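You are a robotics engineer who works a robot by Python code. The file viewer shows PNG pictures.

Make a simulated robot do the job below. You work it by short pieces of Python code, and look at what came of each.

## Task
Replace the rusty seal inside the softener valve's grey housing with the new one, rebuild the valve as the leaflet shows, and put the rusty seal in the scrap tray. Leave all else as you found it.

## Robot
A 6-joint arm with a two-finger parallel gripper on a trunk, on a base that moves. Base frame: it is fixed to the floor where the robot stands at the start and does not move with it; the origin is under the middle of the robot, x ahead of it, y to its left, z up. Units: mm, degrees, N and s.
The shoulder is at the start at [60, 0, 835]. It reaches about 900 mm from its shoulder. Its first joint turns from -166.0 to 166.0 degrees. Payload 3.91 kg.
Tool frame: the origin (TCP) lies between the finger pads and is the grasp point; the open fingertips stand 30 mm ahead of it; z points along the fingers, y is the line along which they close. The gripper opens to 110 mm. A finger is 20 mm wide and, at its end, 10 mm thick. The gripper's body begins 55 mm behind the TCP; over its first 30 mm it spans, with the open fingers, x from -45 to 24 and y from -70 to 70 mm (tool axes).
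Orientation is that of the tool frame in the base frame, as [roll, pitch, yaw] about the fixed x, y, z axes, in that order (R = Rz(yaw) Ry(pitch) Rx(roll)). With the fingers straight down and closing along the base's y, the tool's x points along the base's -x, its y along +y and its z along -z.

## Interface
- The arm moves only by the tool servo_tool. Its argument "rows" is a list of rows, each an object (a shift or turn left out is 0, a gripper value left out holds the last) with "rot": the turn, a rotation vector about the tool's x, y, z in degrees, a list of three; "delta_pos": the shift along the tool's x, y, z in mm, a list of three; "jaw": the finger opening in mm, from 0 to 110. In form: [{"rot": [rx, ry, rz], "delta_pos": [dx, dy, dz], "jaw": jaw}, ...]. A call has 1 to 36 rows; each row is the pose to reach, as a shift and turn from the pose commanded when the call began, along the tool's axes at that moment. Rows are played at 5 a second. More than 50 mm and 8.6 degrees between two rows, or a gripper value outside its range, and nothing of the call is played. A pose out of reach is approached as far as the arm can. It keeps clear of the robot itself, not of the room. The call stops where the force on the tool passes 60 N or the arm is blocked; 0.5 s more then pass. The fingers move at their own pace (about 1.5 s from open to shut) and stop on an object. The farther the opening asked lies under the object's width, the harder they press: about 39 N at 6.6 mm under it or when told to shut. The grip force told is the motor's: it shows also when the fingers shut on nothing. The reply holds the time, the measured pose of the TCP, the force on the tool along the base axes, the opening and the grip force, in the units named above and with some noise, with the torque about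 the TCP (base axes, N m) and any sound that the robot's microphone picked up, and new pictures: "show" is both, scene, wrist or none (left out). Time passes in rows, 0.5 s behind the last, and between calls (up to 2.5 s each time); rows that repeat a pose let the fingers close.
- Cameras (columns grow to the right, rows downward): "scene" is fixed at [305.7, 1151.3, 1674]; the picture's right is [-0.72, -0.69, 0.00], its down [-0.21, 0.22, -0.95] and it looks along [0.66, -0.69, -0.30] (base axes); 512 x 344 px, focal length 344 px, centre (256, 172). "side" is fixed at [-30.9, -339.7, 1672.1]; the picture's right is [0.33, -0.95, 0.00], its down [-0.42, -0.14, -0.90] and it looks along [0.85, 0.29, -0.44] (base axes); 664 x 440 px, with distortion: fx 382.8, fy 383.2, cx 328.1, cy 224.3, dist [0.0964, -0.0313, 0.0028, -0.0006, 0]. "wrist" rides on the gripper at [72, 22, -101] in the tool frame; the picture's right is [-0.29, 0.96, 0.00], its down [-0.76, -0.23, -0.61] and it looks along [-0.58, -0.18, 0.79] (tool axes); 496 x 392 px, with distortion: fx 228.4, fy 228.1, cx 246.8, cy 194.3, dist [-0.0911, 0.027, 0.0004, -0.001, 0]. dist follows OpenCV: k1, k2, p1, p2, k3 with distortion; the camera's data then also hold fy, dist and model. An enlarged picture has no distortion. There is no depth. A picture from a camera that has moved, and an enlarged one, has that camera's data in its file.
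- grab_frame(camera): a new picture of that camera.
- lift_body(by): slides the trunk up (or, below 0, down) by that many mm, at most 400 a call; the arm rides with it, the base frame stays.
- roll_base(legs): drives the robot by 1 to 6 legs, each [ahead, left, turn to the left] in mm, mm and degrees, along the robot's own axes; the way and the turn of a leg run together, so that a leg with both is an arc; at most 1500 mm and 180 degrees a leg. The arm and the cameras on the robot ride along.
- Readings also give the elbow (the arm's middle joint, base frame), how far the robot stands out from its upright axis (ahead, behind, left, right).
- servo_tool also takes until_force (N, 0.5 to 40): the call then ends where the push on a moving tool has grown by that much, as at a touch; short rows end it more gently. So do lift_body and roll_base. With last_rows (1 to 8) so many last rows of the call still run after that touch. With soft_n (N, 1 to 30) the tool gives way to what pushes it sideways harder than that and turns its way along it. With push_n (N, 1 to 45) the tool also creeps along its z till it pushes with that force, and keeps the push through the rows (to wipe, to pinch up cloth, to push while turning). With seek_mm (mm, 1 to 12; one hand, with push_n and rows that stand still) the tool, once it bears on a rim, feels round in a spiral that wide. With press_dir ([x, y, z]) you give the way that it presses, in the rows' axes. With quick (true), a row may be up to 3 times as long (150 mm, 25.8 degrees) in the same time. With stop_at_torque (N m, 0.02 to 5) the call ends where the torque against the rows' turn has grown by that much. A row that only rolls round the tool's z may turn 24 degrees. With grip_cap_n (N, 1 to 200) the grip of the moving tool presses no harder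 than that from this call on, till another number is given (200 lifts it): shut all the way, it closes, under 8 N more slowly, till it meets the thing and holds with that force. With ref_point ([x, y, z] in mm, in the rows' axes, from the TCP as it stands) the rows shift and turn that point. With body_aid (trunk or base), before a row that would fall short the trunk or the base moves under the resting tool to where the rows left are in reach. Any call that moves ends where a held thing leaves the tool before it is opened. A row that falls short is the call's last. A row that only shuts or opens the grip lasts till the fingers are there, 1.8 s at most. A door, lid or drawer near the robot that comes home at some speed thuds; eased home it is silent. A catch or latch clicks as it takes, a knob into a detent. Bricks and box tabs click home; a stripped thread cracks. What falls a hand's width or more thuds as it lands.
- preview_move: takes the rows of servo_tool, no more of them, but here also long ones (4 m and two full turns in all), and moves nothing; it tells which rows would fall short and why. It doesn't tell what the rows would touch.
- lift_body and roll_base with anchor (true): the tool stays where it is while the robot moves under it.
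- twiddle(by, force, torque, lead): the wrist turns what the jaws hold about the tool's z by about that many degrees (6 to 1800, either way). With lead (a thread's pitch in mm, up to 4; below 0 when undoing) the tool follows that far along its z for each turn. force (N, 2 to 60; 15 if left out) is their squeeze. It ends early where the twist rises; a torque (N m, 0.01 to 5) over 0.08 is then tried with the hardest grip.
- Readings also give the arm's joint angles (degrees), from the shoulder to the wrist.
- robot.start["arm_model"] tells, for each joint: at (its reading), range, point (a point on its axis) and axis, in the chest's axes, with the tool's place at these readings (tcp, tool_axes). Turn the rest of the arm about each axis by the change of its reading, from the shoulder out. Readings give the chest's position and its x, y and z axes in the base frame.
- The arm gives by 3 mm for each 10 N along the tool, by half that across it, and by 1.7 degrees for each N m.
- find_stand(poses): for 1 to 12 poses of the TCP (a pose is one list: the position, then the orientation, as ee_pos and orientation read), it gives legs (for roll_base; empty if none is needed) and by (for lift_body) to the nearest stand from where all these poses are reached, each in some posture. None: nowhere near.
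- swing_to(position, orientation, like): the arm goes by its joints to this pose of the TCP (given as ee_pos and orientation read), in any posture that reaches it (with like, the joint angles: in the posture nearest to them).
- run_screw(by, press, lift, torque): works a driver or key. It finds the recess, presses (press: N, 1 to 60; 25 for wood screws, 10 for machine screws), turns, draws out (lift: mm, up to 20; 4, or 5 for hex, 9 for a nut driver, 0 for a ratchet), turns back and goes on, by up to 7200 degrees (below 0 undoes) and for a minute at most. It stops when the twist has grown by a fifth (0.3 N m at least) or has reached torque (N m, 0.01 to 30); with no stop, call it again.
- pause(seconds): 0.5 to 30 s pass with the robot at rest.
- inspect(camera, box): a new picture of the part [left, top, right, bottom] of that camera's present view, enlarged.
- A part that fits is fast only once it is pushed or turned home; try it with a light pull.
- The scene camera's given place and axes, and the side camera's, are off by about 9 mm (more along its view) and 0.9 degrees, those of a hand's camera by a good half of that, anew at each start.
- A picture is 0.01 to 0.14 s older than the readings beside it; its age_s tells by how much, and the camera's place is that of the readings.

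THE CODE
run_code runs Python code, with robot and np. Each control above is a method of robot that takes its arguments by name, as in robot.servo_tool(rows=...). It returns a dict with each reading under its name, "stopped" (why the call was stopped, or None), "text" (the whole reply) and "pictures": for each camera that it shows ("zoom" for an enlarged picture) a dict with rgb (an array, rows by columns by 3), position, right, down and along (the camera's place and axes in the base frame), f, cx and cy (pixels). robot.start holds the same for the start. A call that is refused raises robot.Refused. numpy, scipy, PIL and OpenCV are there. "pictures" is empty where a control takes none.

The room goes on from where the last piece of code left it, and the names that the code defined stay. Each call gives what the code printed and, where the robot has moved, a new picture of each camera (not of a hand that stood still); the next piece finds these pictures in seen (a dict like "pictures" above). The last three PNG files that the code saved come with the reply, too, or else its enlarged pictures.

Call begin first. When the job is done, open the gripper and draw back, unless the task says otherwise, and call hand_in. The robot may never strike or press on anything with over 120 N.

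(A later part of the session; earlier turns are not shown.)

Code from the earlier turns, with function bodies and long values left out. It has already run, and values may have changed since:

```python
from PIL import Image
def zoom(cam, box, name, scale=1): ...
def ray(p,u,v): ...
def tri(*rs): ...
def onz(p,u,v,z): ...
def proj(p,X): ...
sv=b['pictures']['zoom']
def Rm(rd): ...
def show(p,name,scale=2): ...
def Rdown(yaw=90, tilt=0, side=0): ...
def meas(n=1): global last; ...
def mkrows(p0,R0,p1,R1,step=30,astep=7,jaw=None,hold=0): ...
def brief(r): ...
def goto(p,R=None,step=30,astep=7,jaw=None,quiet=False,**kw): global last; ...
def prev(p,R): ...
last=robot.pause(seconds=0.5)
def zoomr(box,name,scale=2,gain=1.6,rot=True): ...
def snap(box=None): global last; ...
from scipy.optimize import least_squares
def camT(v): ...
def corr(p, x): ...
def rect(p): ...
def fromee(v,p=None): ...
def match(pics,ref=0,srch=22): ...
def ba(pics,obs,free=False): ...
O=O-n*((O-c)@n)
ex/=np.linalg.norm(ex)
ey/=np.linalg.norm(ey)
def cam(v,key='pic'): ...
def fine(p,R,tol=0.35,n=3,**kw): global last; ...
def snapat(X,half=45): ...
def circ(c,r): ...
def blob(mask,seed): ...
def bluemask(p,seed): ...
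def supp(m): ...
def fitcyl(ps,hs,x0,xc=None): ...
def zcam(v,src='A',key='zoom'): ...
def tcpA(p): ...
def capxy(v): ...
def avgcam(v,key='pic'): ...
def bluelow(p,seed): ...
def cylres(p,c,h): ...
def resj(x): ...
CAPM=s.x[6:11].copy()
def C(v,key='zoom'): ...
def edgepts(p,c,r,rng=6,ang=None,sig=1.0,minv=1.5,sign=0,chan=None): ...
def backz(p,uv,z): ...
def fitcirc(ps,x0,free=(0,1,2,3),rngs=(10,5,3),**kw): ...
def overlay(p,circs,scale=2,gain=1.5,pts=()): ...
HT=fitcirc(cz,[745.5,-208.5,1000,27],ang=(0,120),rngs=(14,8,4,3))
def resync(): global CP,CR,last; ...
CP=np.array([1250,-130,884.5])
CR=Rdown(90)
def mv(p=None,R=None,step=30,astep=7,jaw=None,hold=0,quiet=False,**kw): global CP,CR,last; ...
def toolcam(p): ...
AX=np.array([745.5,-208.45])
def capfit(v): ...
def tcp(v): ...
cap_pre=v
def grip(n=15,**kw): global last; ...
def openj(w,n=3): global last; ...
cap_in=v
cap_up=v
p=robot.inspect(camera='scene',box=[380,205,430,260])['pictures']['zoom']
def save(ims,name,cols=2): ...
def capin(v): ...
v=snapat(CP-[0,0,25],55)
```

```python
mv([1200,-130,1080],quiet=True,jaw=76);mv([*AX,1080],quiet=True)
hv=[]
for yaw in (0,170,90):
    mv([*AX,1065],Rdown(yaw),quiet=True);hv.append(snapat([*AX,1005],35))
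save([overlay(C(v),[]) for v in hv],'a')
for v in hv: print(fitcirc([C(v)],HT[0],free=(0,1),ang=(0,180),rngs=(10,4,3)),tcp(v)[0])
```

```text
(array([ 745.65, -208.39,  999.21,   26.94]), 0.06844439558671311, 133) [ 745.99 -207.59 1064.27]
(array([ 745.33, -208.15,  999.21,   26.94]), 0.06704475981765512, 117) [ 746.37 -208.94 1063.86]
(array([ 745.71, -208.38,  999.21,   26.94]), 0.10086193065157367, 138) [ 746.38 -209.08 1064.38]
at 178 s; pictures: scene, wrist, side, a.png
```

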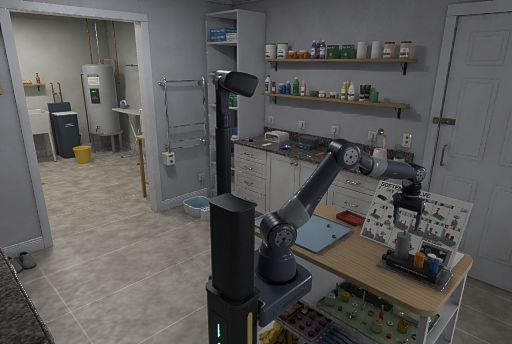

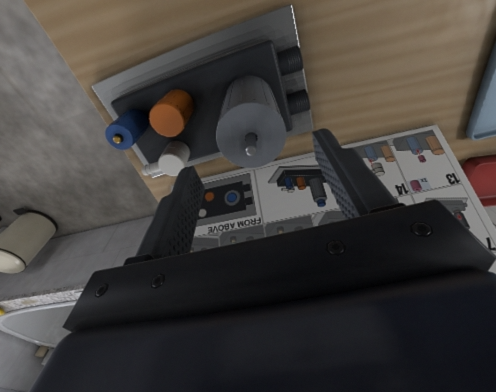

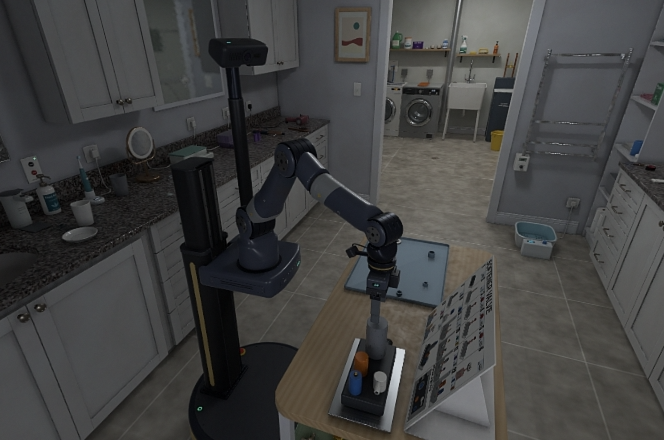

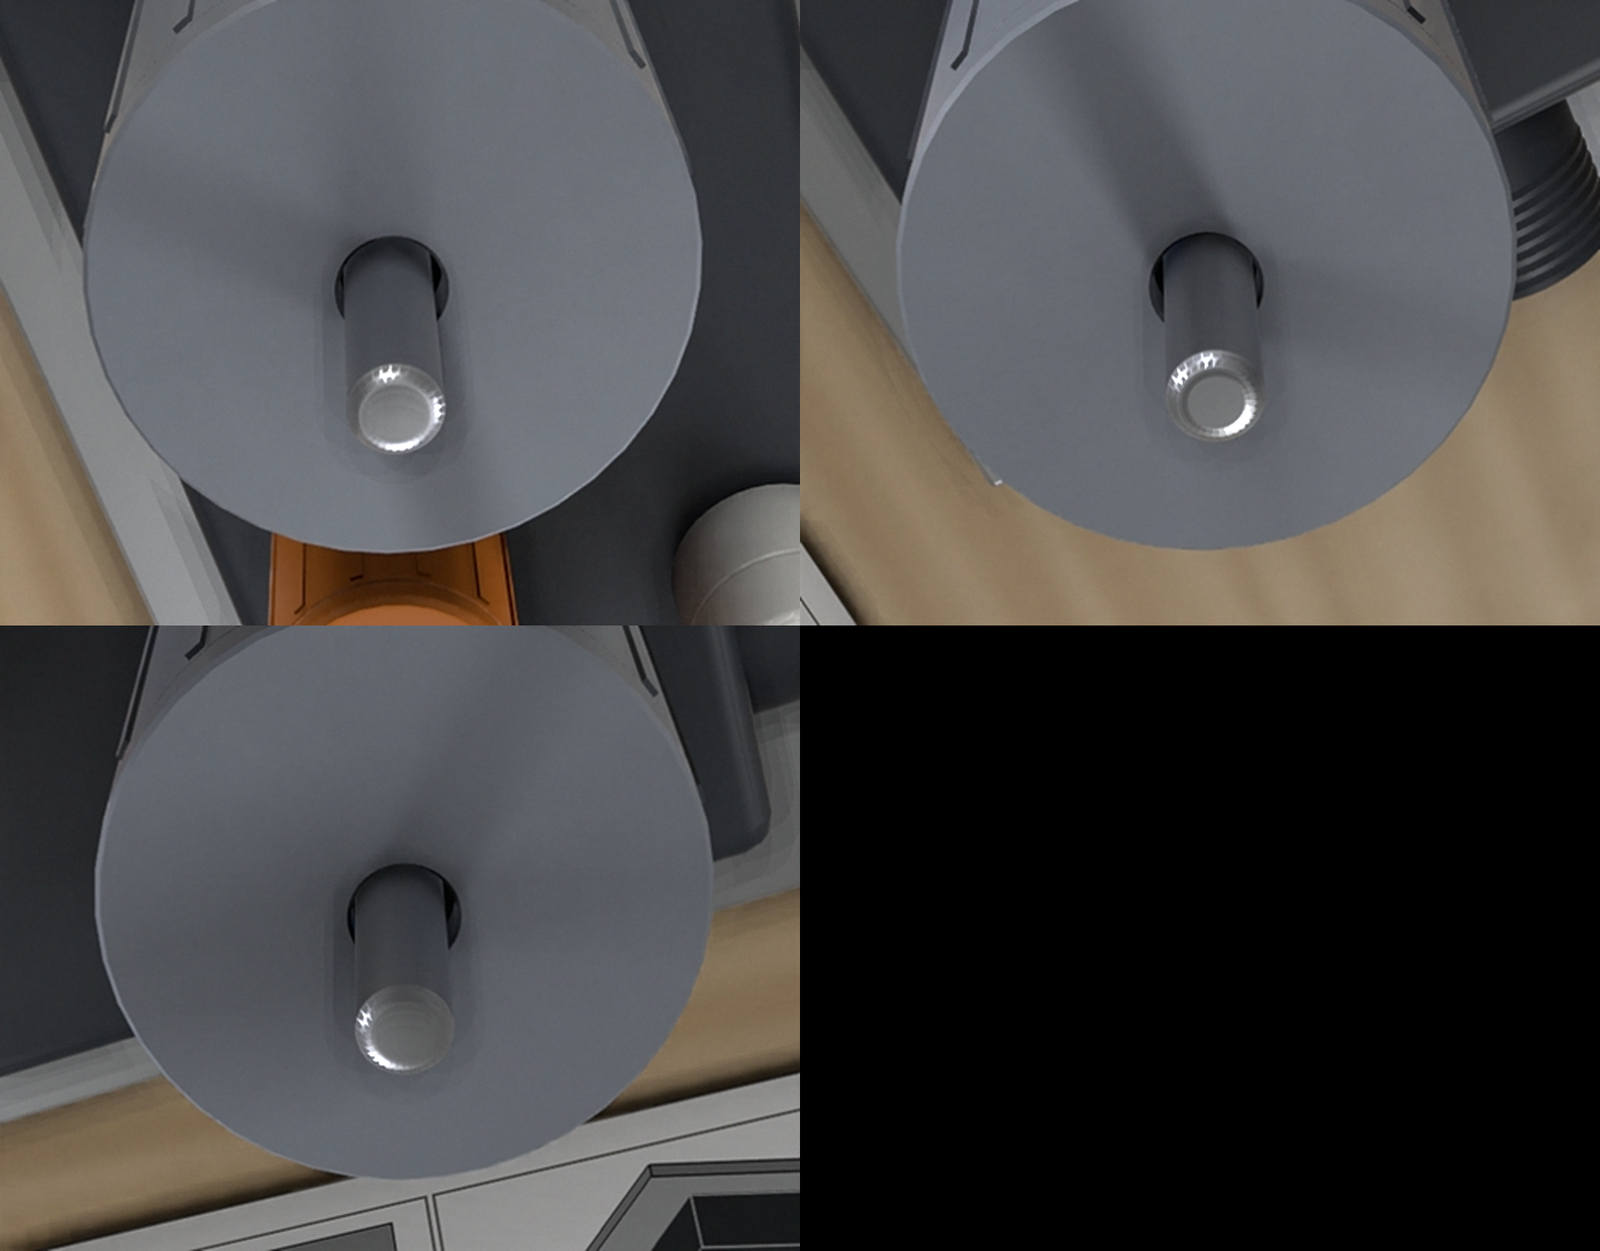

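```python
k=1600/1984
def zuv(i,u,v): return ((u/k-992*(i%2))/2,(v/k-776*(i//2))/2)
ST=tri(ray(C(hv[0]),*zuv(0,397,414)),ray(C(hv[1]),*zuv(1,1216,401)),ray(C(hv[2]),*zuv(2,405,1036)));print('stem top',ST)
mv([*AX,1000],step=8,until_force=6)
v=snapat([*AX,995],70);h_pre=v
T=toolcam(v['zoom']);print(fitcirc([C(v)],HT[0],free=(0,1),ang=(0,120),rngs=(10,4,3)),tcp(v)[0])
save([overlay(C(v),[HT[0]])],'a')
```

```text
stem top (array([ 745.3 , -208.01, 1021.7 ]), [0.1, 0.2, 0.2])
pos [746.7, -208.7, 997.4] ori [179.9, 0.1, 90.2] F [0.1, 0.8, -0.6] T [0.0, -0.01, 0.01] open 76.3 grip 0.1 | []
(array([ 745.66, -207.95,  999.21,   26.94]), 0.040141946183055666, 109) [ 746.31 -209.2   998.51]
at 181 s; pictures: scene, wrist, side, a.png
```

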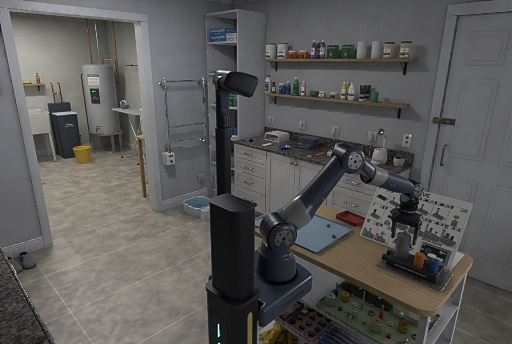

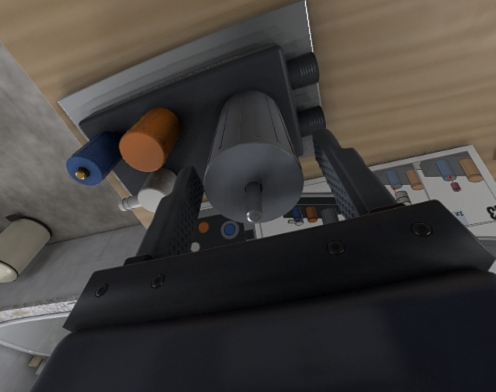

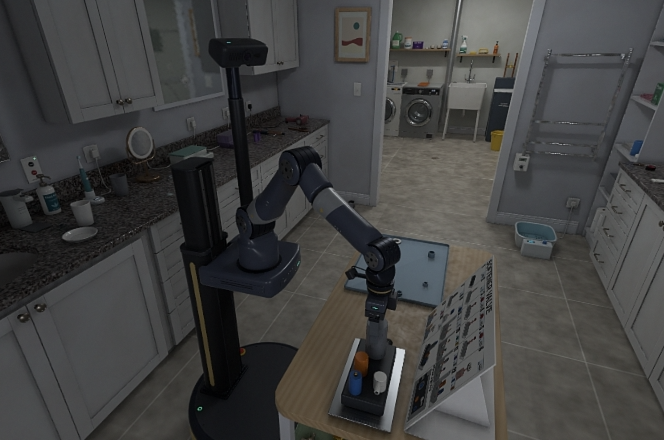

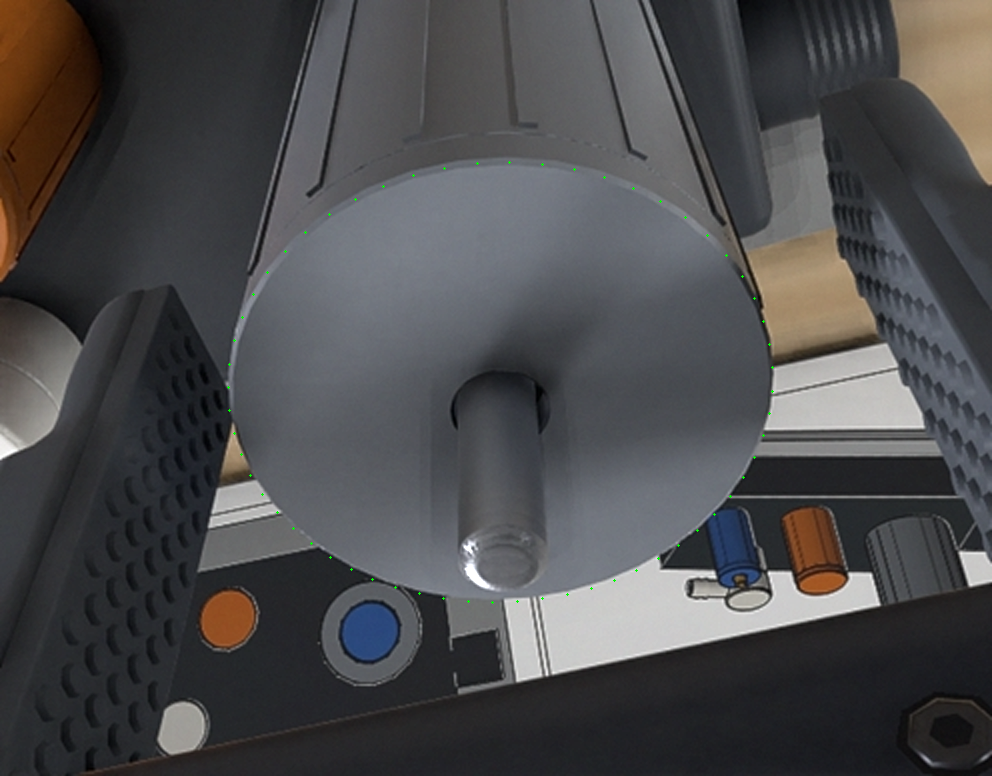

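```python
mv(CP+[-0.6,1.1,-1],jaw=62,hold=3,quiet=True)
grip(25)
v=snapat([*AX,995],70);h_in=v;print(fitcirc([C(v)],HT[0],free=(0,1),ang=(0,60),rngs=(10,4,3)),tcp(v)[0],CP);G_h=CP.copy()
for dz in (3,3,4,5):
    r=mv(CP+[0,0,dz],step=1,until_force=15)
    if r['stopped']:break
v=snapat([*AX,995],70)
p=robot.inspect(camera='side',box=[345,305,415,385])['pictures']['zoom']
save([overlay(C(v),[]),overlay(p,[])],'a')
```

```text
pos [746.4, -207.8, 998.0] ori [179.8, -0.1, 90.2] F [1.2, -2.2, 2.2] T [-0.04, -0.04, -0.01] open 54.8 grip 23.1 | ['mean force: [0.46, -1.84, 2.04]']
(array([ 745.6 , -208.42,  999.21,   26.94]), 0.03420543278131305, 50) [ 745.29 -208.6   998.62] [ 744.9  -207.35  999.  ]
pos [746.4, -207.8, 998.0] ori [179.8, -0.1, 90.2] F [-1.7, 0.5, -4.6] T [-0.1, -0.01, 0.0] open 54.8 grip 23.0 | []
pos [746.4, -207.8, 998.0] ori [179.8, -0.1, 90.2] F [-1.0, 1.7, -17.8] T [-0.08, 0.08, -0.01] open 54.8 grip 22.6 | []
pos [743.8, -207.9, 998.4] ori [179.6, 0.0, 90.2] F [-1.0, -1.2, -25.3] T [-0.03, -0.1, 0.04] open 54.8 grip 22.7 | []
pos [743.3, -209.9, 1004.2] ori [179.6, -0.2, 90.0] F [-2.2, 1.3, -26.1] T [0.01, -0.14, 0.01] open 54.9 grip 23.1 | []
at 189 s; pictures: scene, wrist, side, a.png
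```

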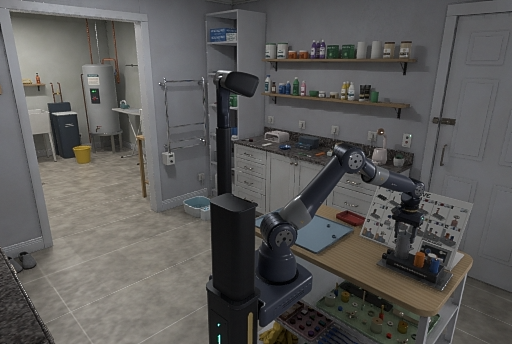

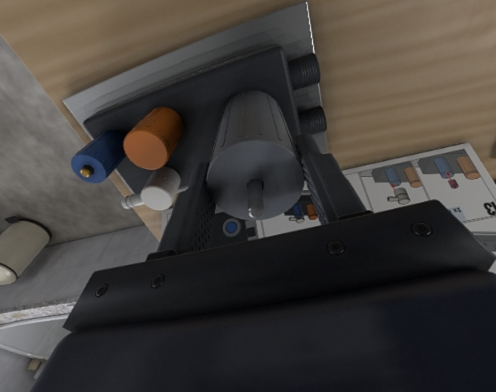

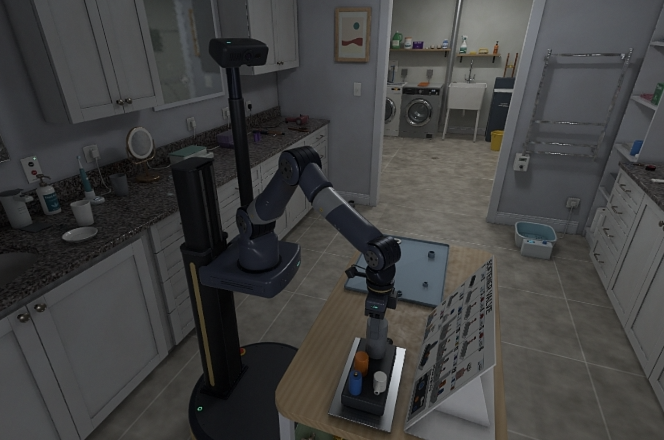

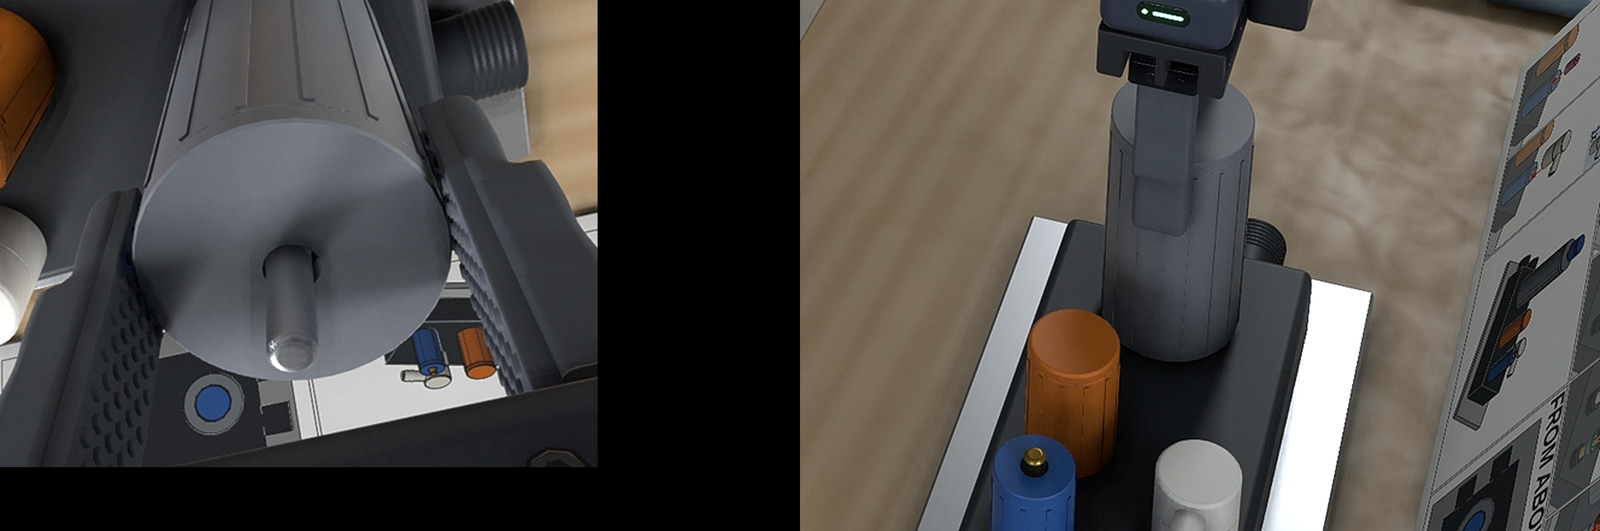

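```python
p1=robot.inspect(camera='scene',box=[370,215,460,295])['pictures']['zoom']
h_lift=v
for dz in (-4,-4,-4,-3):
    r=mv(CP+[0,0,dz],step=0.7)
p2=robot.inspect(camera='scene',box=[370,215,460,295])['pictures']['zoom']
v=snapat([*AX,995],70)
save([overlay(sv,[]),overlay(p1,[]),overlay(p2,[])],'a')
print(CP,fitcirc([C(v)],HT[0],free=(0,1),ang=(0,60),rngs=(10,4,3)),tcp(v)[0])
```

```text
pos [745.8, -209.3, 1001.2] ori [-180.0, -0.2, 90.1] F [1.6, 2.0, -21.6] T [0.04, 0.08, -0.06] open 54.8 grip 23.0 | []
pos [746.1, -209.3, 1000.8] ori [-179.9, -0.1, 90.1] F [2.7, 1.2, -11.1] T [0.14, 0.02, -0.03] open 54.8 grip 22.6 | []
pos [746.1, -209.3, 1000.8] ori [-179.9, -0.1, 90.2] F [3.2, 2.4, -5.2] T [0.16, 0.01, -0.03] open 54.8 grip 23.1 | []
pos [746.1, -209.3, 1000.8] ori [-179.9, -0.1, 90.2] F [2.9, 2.6, 1.1] T [0.21, -0.05, -0.05] open 54.8 grip 23.0 | []
[ 744.9  -207.35  999.  ] (array([ 746.33, -208.41,  999.21,   26.94]), 0.032342329317971874, 50) [ 745.99 -209.05 1001.6 ]
at 194 s; pictures: scene, wrist, side, a.png
```

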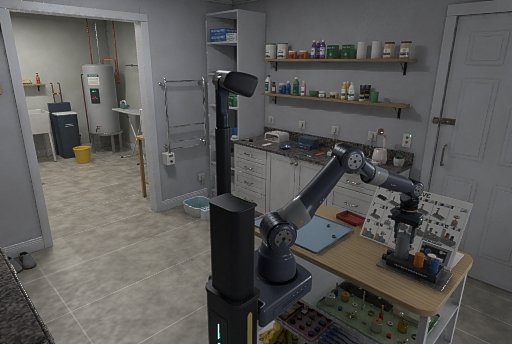

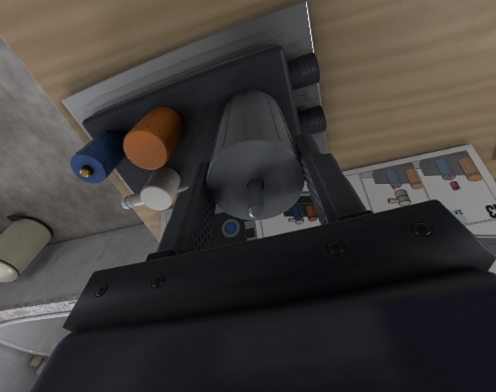

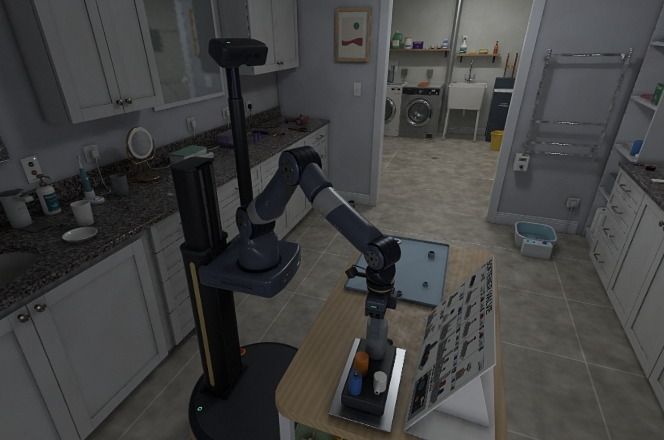

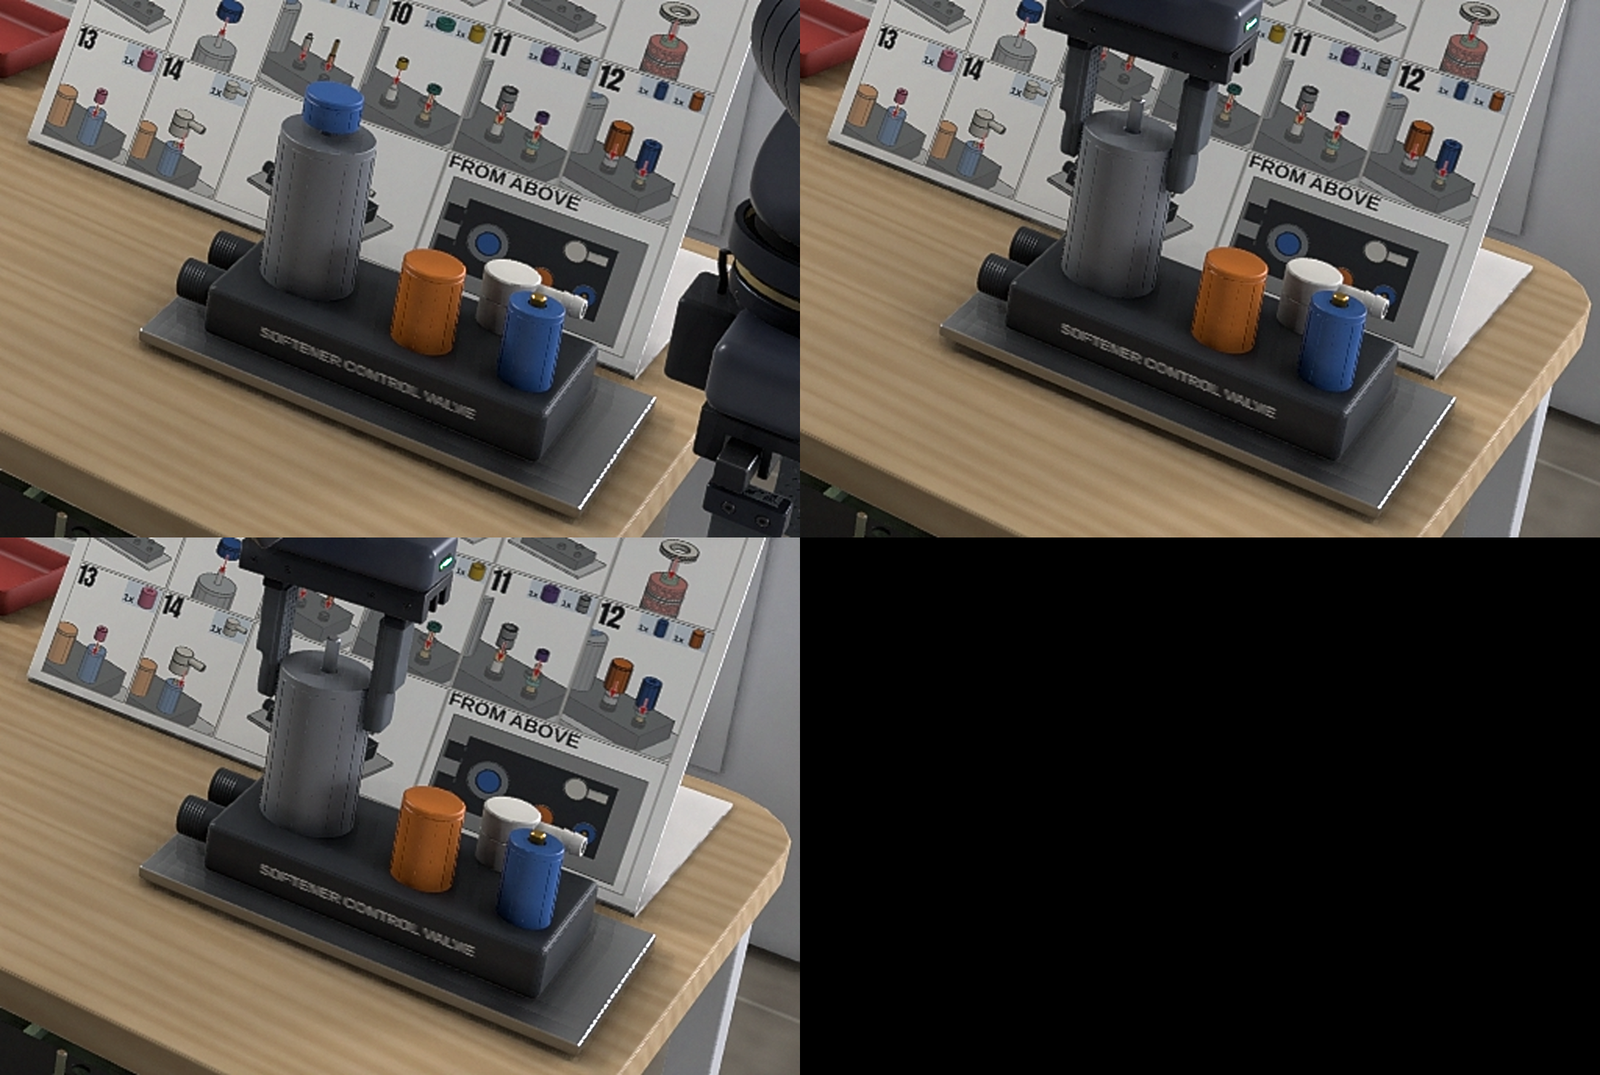

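```python
openj(76);mv(CP+[0,0,90],quiet=True,step=15)
mv([900,-270,1090],Rdown(100,25),jaw=110)
v=snap()
def leaf(u,w): return O+u*ex+w*ey
pc_=C(v,'pic')
def zat(X,half,name,gain=1.6,rot=True):
    u,w=proj(pc_,X)[0];box=[int(u-half*1.265),int(w-half),int(u+half*1.265),int(w+half)];print(box)
    return zoomr([max(0,box[0]),max(0,box[1]),min(496,box[2]),min(392,box[3])],name,gain=gain,rot=rot)
zat(leaf(45,140),34,'a');zat(leaf(45,215),34,'b');zat(leaf(110,135),34,'c');
```

```text
pos [745.4, -209.4, 1000.7] ori [180.0, -0.1, 90.2] F [-0.2, -0.4, 0.1] T [0.02, -0.02, 0.01] open 75.8 grip 0.0 | ['mean force: [1.12, 1.09, -1.58]']
pos [900.9, -268.7, 1088.7] ori [-179.9, 25.2, 100.1] F [-0.1, -0.2, 0.7] T [-0.01, -0.01, 0.0] open 109.4 grip 0.2 | []
[240, 120, 326, 188]
[247, 178, 333, 246]
[188, 122, 274, 190]
at 200 s; pictures: scene, wrist, side, a.png, b.png, c.png
```

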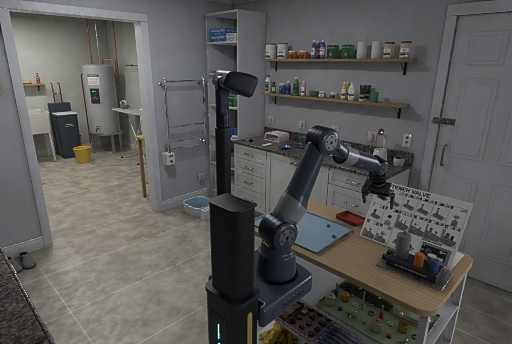

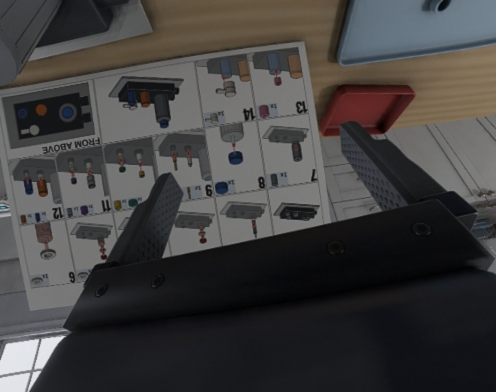

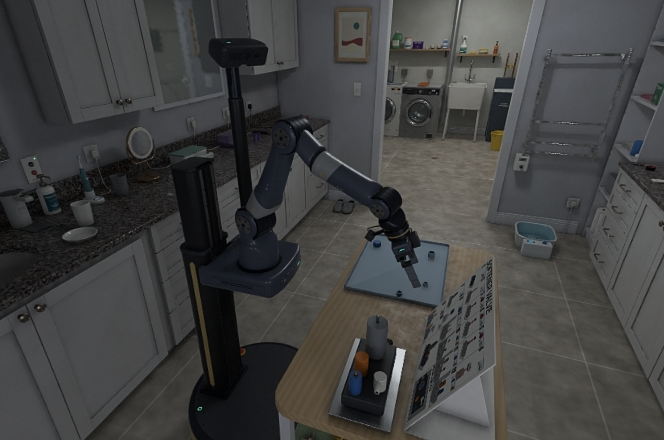

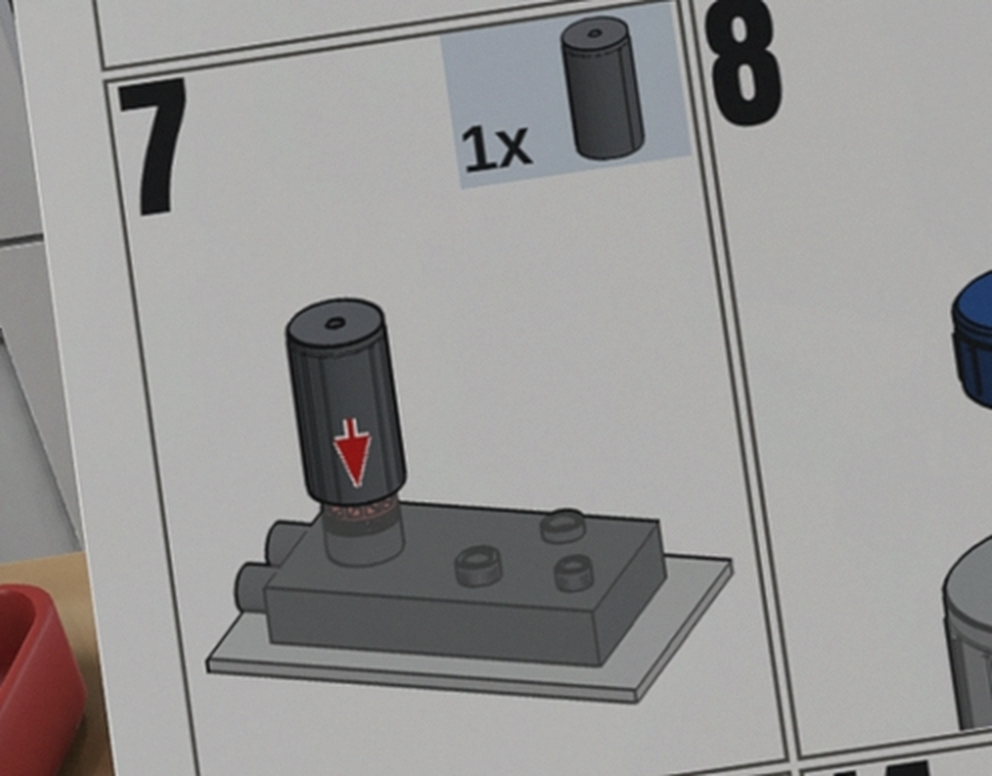

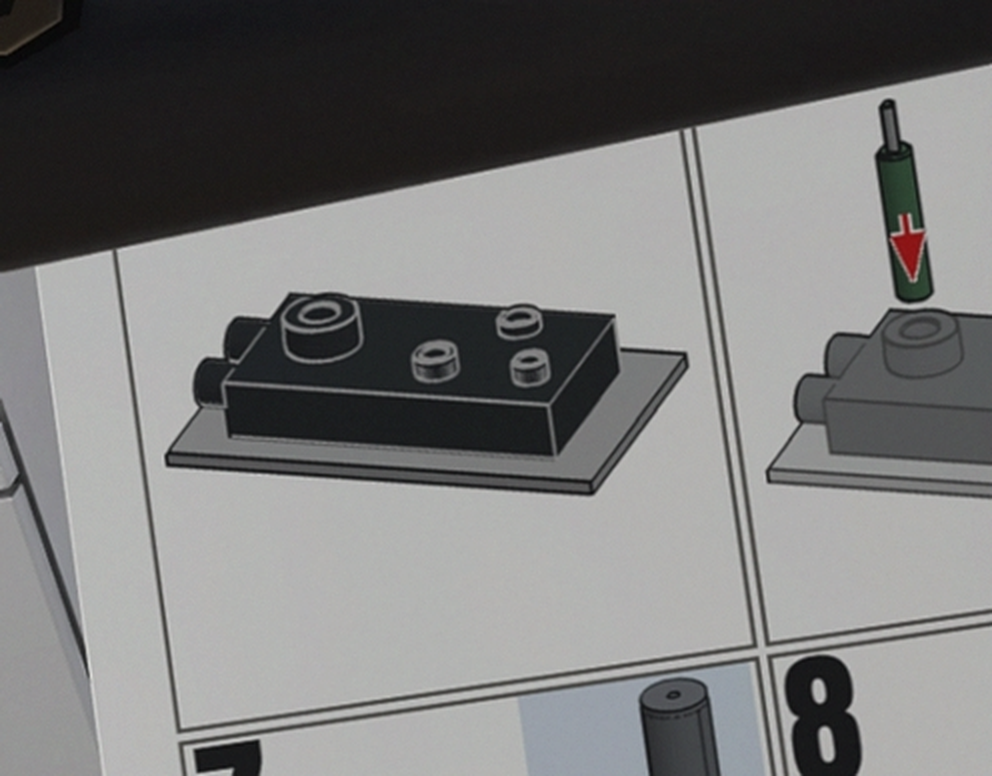

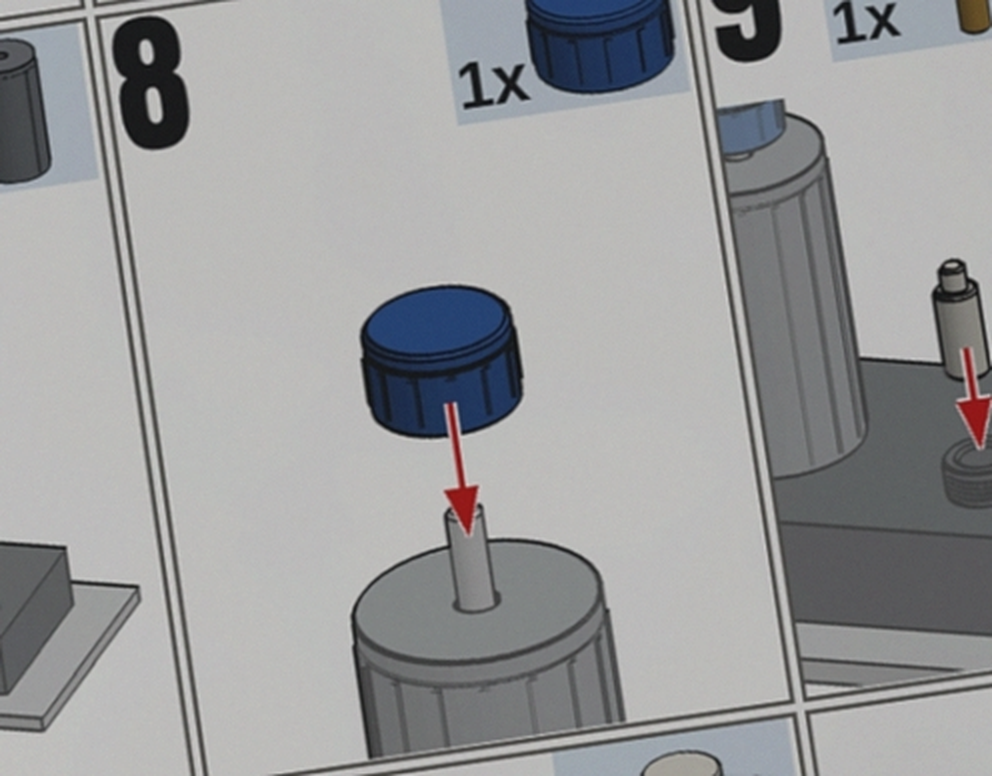

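```python
mv([*AX,1085],Rdown(90),jaw=76,quiet=True)
v=snapat([*AX,1000],45);f_=fitcirc([C(v)],HT[0],free=(0,1),ang=(0,180),rngs=(16,6,3));print(f_)
mv([*f_[0][:2],999],step=10,until_force=6)
def rel(v,x0,**kw):
    # circle's place relative to the tool axis (world directions)
    f_=fitcirc([C(v)],x0,free=(0,1),**kw);return f_[0][:2]-tcp(v)[0][:2],f_
v=snapat([*AX,995],70);d,f_=rel(v,HT[0],ang=(0,120),rngs=(14,6,3));print(d,f_)
mv(CP+[*d,0],jaw=62,hold=3,quiet=True)
grip(30)
v0=snapat([*AX,995],70)
yaw=90
for i in range(4):
    yaw+=4
    r=mv(R=Rdown(yaw),astep=1,stop_at_torque=0.5)
    if r['stopped']:break
v=snapat([*AX,995],70)
save([overlay(C(v0),[]),overlay(C(v),[])],'a')
```

```text
(array([ 745.5 , -209.05,  999.21,   26.94]), 0.09910729354102799, 159)
pos [746.2, -208.9, 998.1] ori [-180.0, -0.1, 90.1] F [-0.7, -0.2, -0.3] T [-0.01, 0.02, -0.03] open 76.3 grip 0.2 | []
[-0.32  1.56] (array([ 746.1 , -207.88,  999.21,   26.94]), 0.05592781805582803, 113)
pos [745.4, -207.6, 997.6] ori [179.9, 0.0, 90.1] F [-1.9, 0.0, 2.0] T [-0.01, 0.02, -0.01] open 54.8 grip 27.0 | ['mean force: [-1.72, 0.35, 1.86]']
pos [745.4, -207.6, 997.6] ori [179.9, 0.1, 93.1] F [-1.6, -0.2, 2.1] T [0.01, 0.01, -0.38] open 54.8 grip 27.1 | []
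pos [745.3, -207.6, 997.6] ori [179.8, -0.1, 97.4] F [-2.4, 1.2, 3.1] T [-0.08, 0.01, -0.33] open 54.8 grip 26.9 | []
pos [745.2, -207.6, 997.7] ori [179.9, -0.2, 101.2] F [-2.3, 1.3, 2.0] T [-0.05, -0.01, -0.25] open 54.8 grip 27.1 | []
pos [745.1, -207.6, 997.7] ori [179.9, 0.0, 105.5] F [-0.7, -1.6, 2.5] T [-0.02, 0.01, -0.26] open 54.8 grip 26.9 | []
at 215 s; pictures: scene, wrist, side, a.png
```

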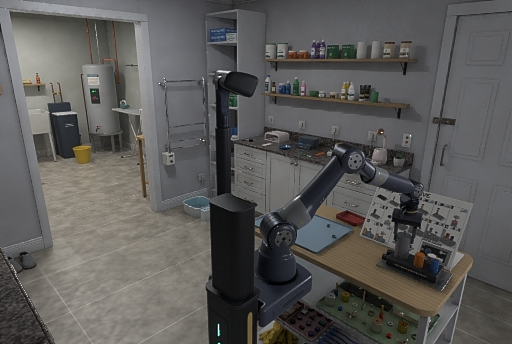

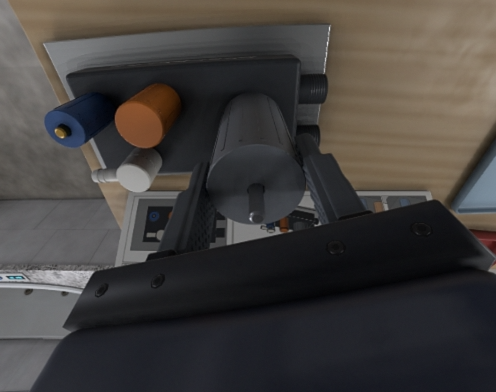

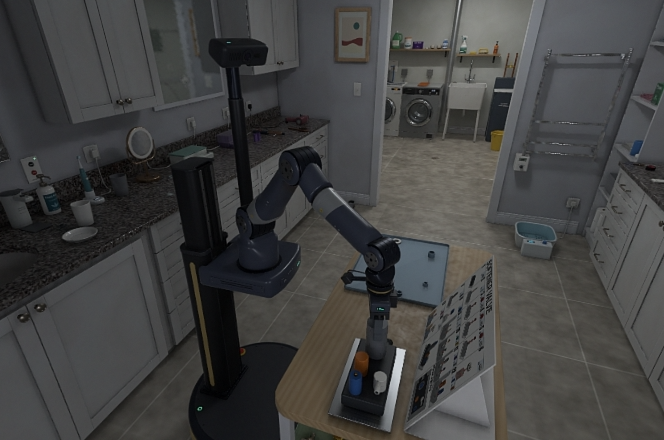

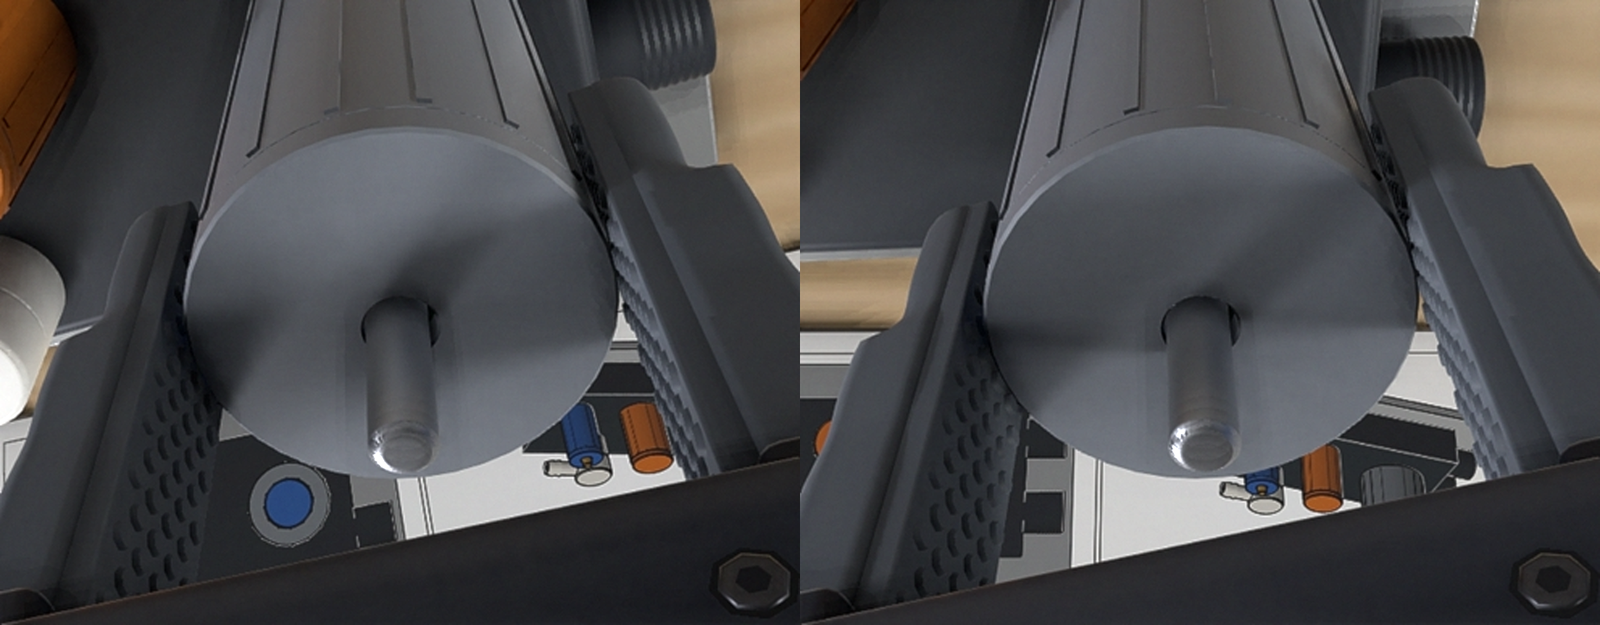

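```python
for i in range(8):
    yaw+=10
    r=mv(R=Rdown(yaw),astep=2.5,stop_at_torque=0.4)
    if r['stopped'] or abs(r['wrist_force'][2])>10:break
v=snapat([*AX,995],70);print(yaw,last['joint angles'])
p=robot.inspect(camera='side',box=[345,305,415,385])['pictures']['zoom']
save([overlay(C(v),[]),overlay(p,[])],'a')
```

```text
pos [744.9, -207.7, 997.8] ori [179.9, 0.0, 115.8] F [-1.4, -0.1, 4.3] T [-0.01, 0.0, -0.08] open 54.8 grip 26.8 | []
pos [744.9, -207.9, 999.2] ori [179.9, -0.2, 125.9] F [-1.9, 0.2, 2.5] T [-0.03, 0.0, -0.04] open 54.8 grip 27.0 | []
pos [744.7, -208.0, 999.3] ori [179.9, -0.1, 135.9] F [-2.0, 0.8, 2.9] T [-0.01, 0.01, -0.04] open 54.8 grip 27.1 | []
pos [744.6, -208.2, 999.3] ori [-180.0, 0.0, 145.7] F [-4.4, -1.3, 2.6] T [-0.01, 0.0, -0.03] open 54.8 grip 27.5 | []
pos [744.5, -208.4, 999.4] ori [179.9, -0.1, 155.7] F [-2.0, 0.8, 2.2] T [-0.03, 0.0, -0.04] open 54.8 grip 26.6 | []
pos [744.4, -209.5, 997.8] ori [-180.0, -0.1, 166.0] F [-3.3, -0.4, 4.4] T [0.02, -0.03, -0.05] open 54.8 grip 26.7 | []
pos [744.4, -209.7, 997.9] ori [179.9, -0.1, 175.8] F [-3.6, -1.3, 2.7] T [0.01, -0.01, 0.0] open 54.8 grip 26.8 | []
pos [744.4, -210.0, 998.0] ori [180.0, -0.1, -174.2] F [-2.9, -1.3, 4.8] T [0.02, -0.02, -0.01] open 54.8 grip 27.1 | []
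186 [29.3, 50.5, 0.0, 59.9, -0.1, 69.5, -124.7]
at 224 s; pictures: scene, wrist, side, a.png
```

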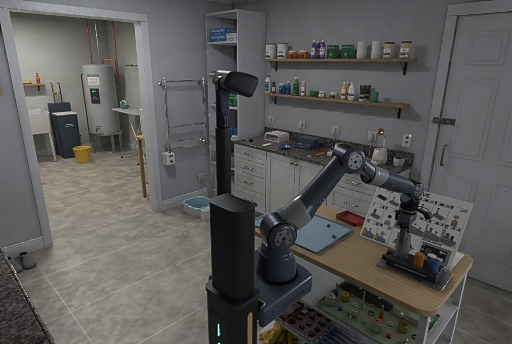

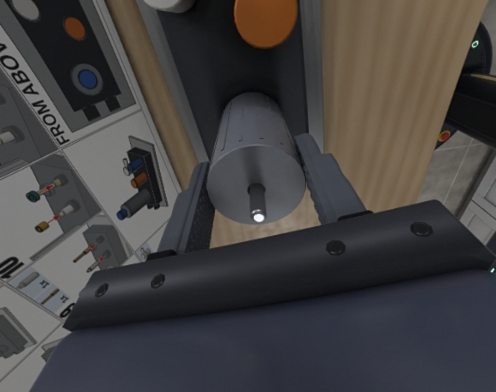

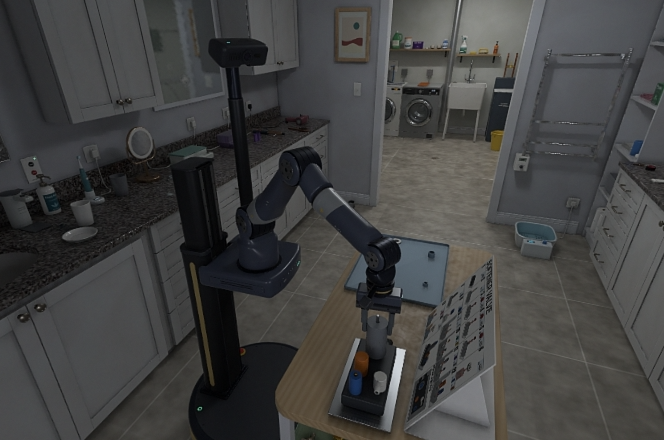

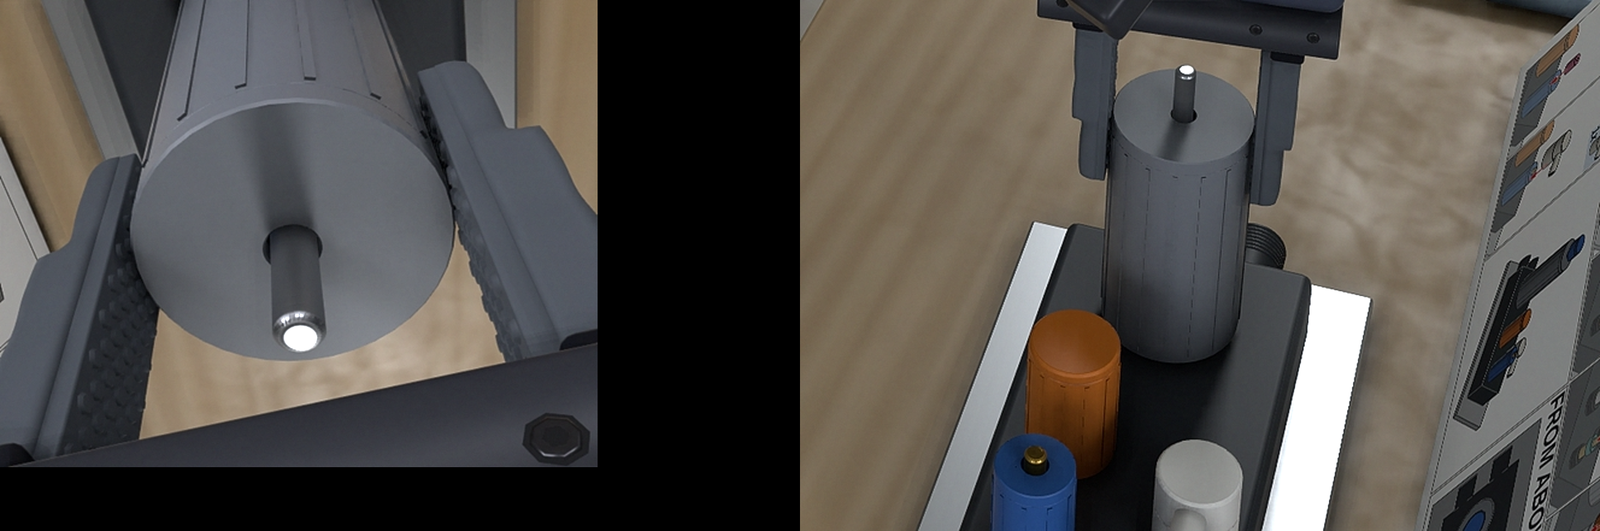

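```python
z0=CP[2]
r=mv(CP+[0,0,8],step=0.7,until_force=10);print(CP)
```

```text
pos [744.4, -210.0, 998.0] ori [180.0, -0.1, -174.1] F [-4.3, -2.2, 0.4] T [-0.03, -0.05, -0.02] open 54.8 grip 26.9 | ["stopped in row 9: the force on the tool changed by as much as was asked; the commanded pose now lies on the row's line, as far along as the tool got"]
[ 745.18 -207.48  998.  ]
at 226 s; pictures: scene, wrist, side
```

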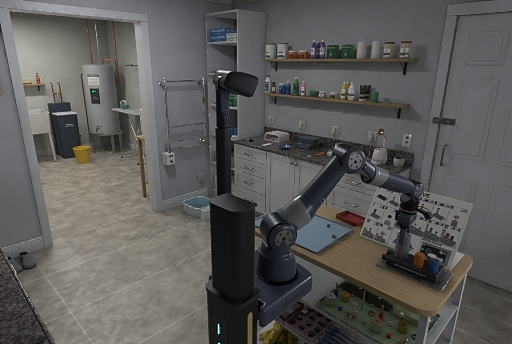

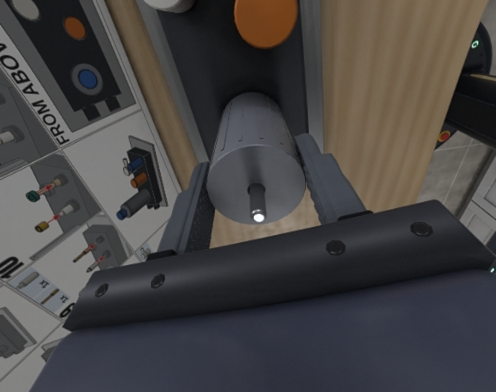

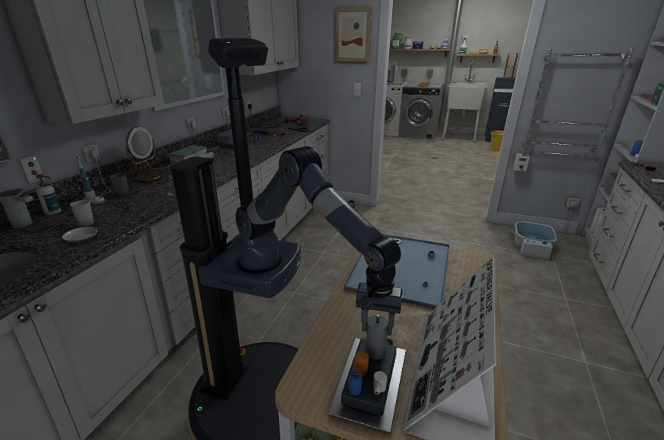

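```python
total=96
def turn_to(y1,stepdeg=20,**kw):
    # pure roll about the tool axis, tracked by yaw
    global yaw,CR,last,CP
    n=max(1,int(np.ceil(abs(y1-yaw)/stepdeg)));dz=kw.pop('dz',0)
    rows=[{'rot':[0,0,-(y1-yaw)*i/n],'delta_pos':[0,0,-dz*i/n]} for i in range(1,n+1)]
    last=r=robot.servo_tool(rows=rows,**kw)
    if r['stopped']:
        ym=r['orientation'][2];yaw=ym+360*round(((yaw+y1)/2-ym)/360);brief(r)
        if 'measured' in r['text']: CP=np.array(r['ee_pos'],float);CR=Rm(r)
        else: CR=Rdown(yaw)
    else: yaw=y1;CR=Rdown(yaw);CP=CP+[0,0,dz]
    return r
openj(72);turn_to(-30);mv([745.6,-208.4,999.5],quiet=True)
v=snapat([*AX,995],70);d,f_=rel(v,HT[0]+[0,0,0.8,0],ang=(0,120),rngs=(14,6,3));print(d,f_)
mv(CP+[*d,0],jaw=62,hold=3,quiet=True);grip(25)
mv(CP+[0,0,2])
for i in range(12):
    r=turn_to(yaw+20,stepdeg=5,stop_at_torque=0.4,dz=0.15);total+=20;print(total,end=' ');brief(r)
    if r['stopped'] or abs(r['wrist_force'][2])>10:break
```

```text
pos [745.7, -208.5, 999.2] ori [180.0, -0.1, -174.1] F [-0.1, -0.3, -0.3] T [0.0, 0.03, 0.0] open 71.9 grip 0.1 | ['mean force: [-0.86, 0.31, 0.04]']
[-0.95  0.03] (array([ 745.14, -208.51, 1000.01,   26.94]), 0.08915745799499142, 98)
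pos [745.4, -209.0, 1001.9] ori [-179.8, -0.1, -29.9] F [0.5, 2.9, -0.7] T [0.26, -0.05, 0.02] open 54.3 grip 22.8 | ['mean force: [0.06, 2.11, 0.02]']
pos [745.4, -209.1, 1001.9] ori [-179.8, -0.1, -29.9] F [0.4, 1.4, -4.6] T [0.24, -0.07, 0.02] open 54.3 grip 23.3 | []
116 pos [745.4, -209.2, 1002.1] ori [-179.7, -0.1, -9.8] F [3.2, 0.8, -5.9] T [0.15, -0.19, -0.04] open 54.3 grip 22.4 | []
136 pos [745.7, -209.6, 1001.5] ori [-179.8, 0.0, 10.2] F [-1.1, 0.0, -4.8] T [0.16, -0.1, -0.03] open 54.3 grip 22.6 | []
156 pos [745.7, -209.7, 1001.7] ori [-179.9, -0.2, 29.8] F [2.0, -1.8, -5.9] T [0.13, 0.15, -0.05] open 54.3 grip 22.7 | []
176 pos [745.7, -209.9, 1001.8] ori [-179.9, -0.3, 49.9] F [2.7, 0.9, -3.0] T [0.14, 0.2, -0.05] open 54.3 grip 23.4 | []
196 pos [745.9, -209.9, 1002.0] ori [-179.9, -0.1, 70.0] F [2.6, -2.7, -3.5] T [0.18, 0.22, -0.03] open 54.3 grip 23.3 | []
216 pos [745.6, -209.5, 1001.9] ori [-179.8, -0.2, 90.1] F [0.6, 0.5, -3.5] T [0.21, 0.16, -0.05] open 54.3 grip 23.1 | []
236 pos [745.8, -209.5, 1002.0] ori [-179.8, 0.0, 110.3] F [2.3, -0.9, -2.7] T [-0.01, 0.04, -0.03] open 54.3 grip 23.2 | []
256 pos [745.9, -209.4, 1002.2] ori [-179.8, 0.0, 130.2] F [0.9, -0.8, -2.8] T [-0.06, 0.01, 0.01] open 54.3 grip 22.5 | []
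276 pos [746.0, -209.3, 1002.4] ori [-179.8, 0.0, 150.0] F [1.1, -1.6, -2.8] T [-0.02, 0.03, -0.06] open 54.3 grip 22.7 | []
296 pos [745.3, -208.3, 1002.8] ori [-179.7, 0.0, 169.9] F [0.8, -2.1, -2.8] T [-0.04, 0.0, -0.05] open 54.3 grip 22.5 | []
316 pos [745.3, -208.3, 1003.0] ori [-179.8, -0.1, -169.8] F [1.6, 2.4, -2.5] T [-0.04, 0.05, -0.05] open 54.3 grip 23.3 | []
336 pos [745.2, -208.1, 1003.2] ori [-179.9, 0.0, -150.0] F [2.2, 1.7, -3.6] T [-0.05, 0.04, -0.03] open 54.3 grip 22.2 | []
at 249 s; pictures: scene, wrist, side, 343_zoom.png
```

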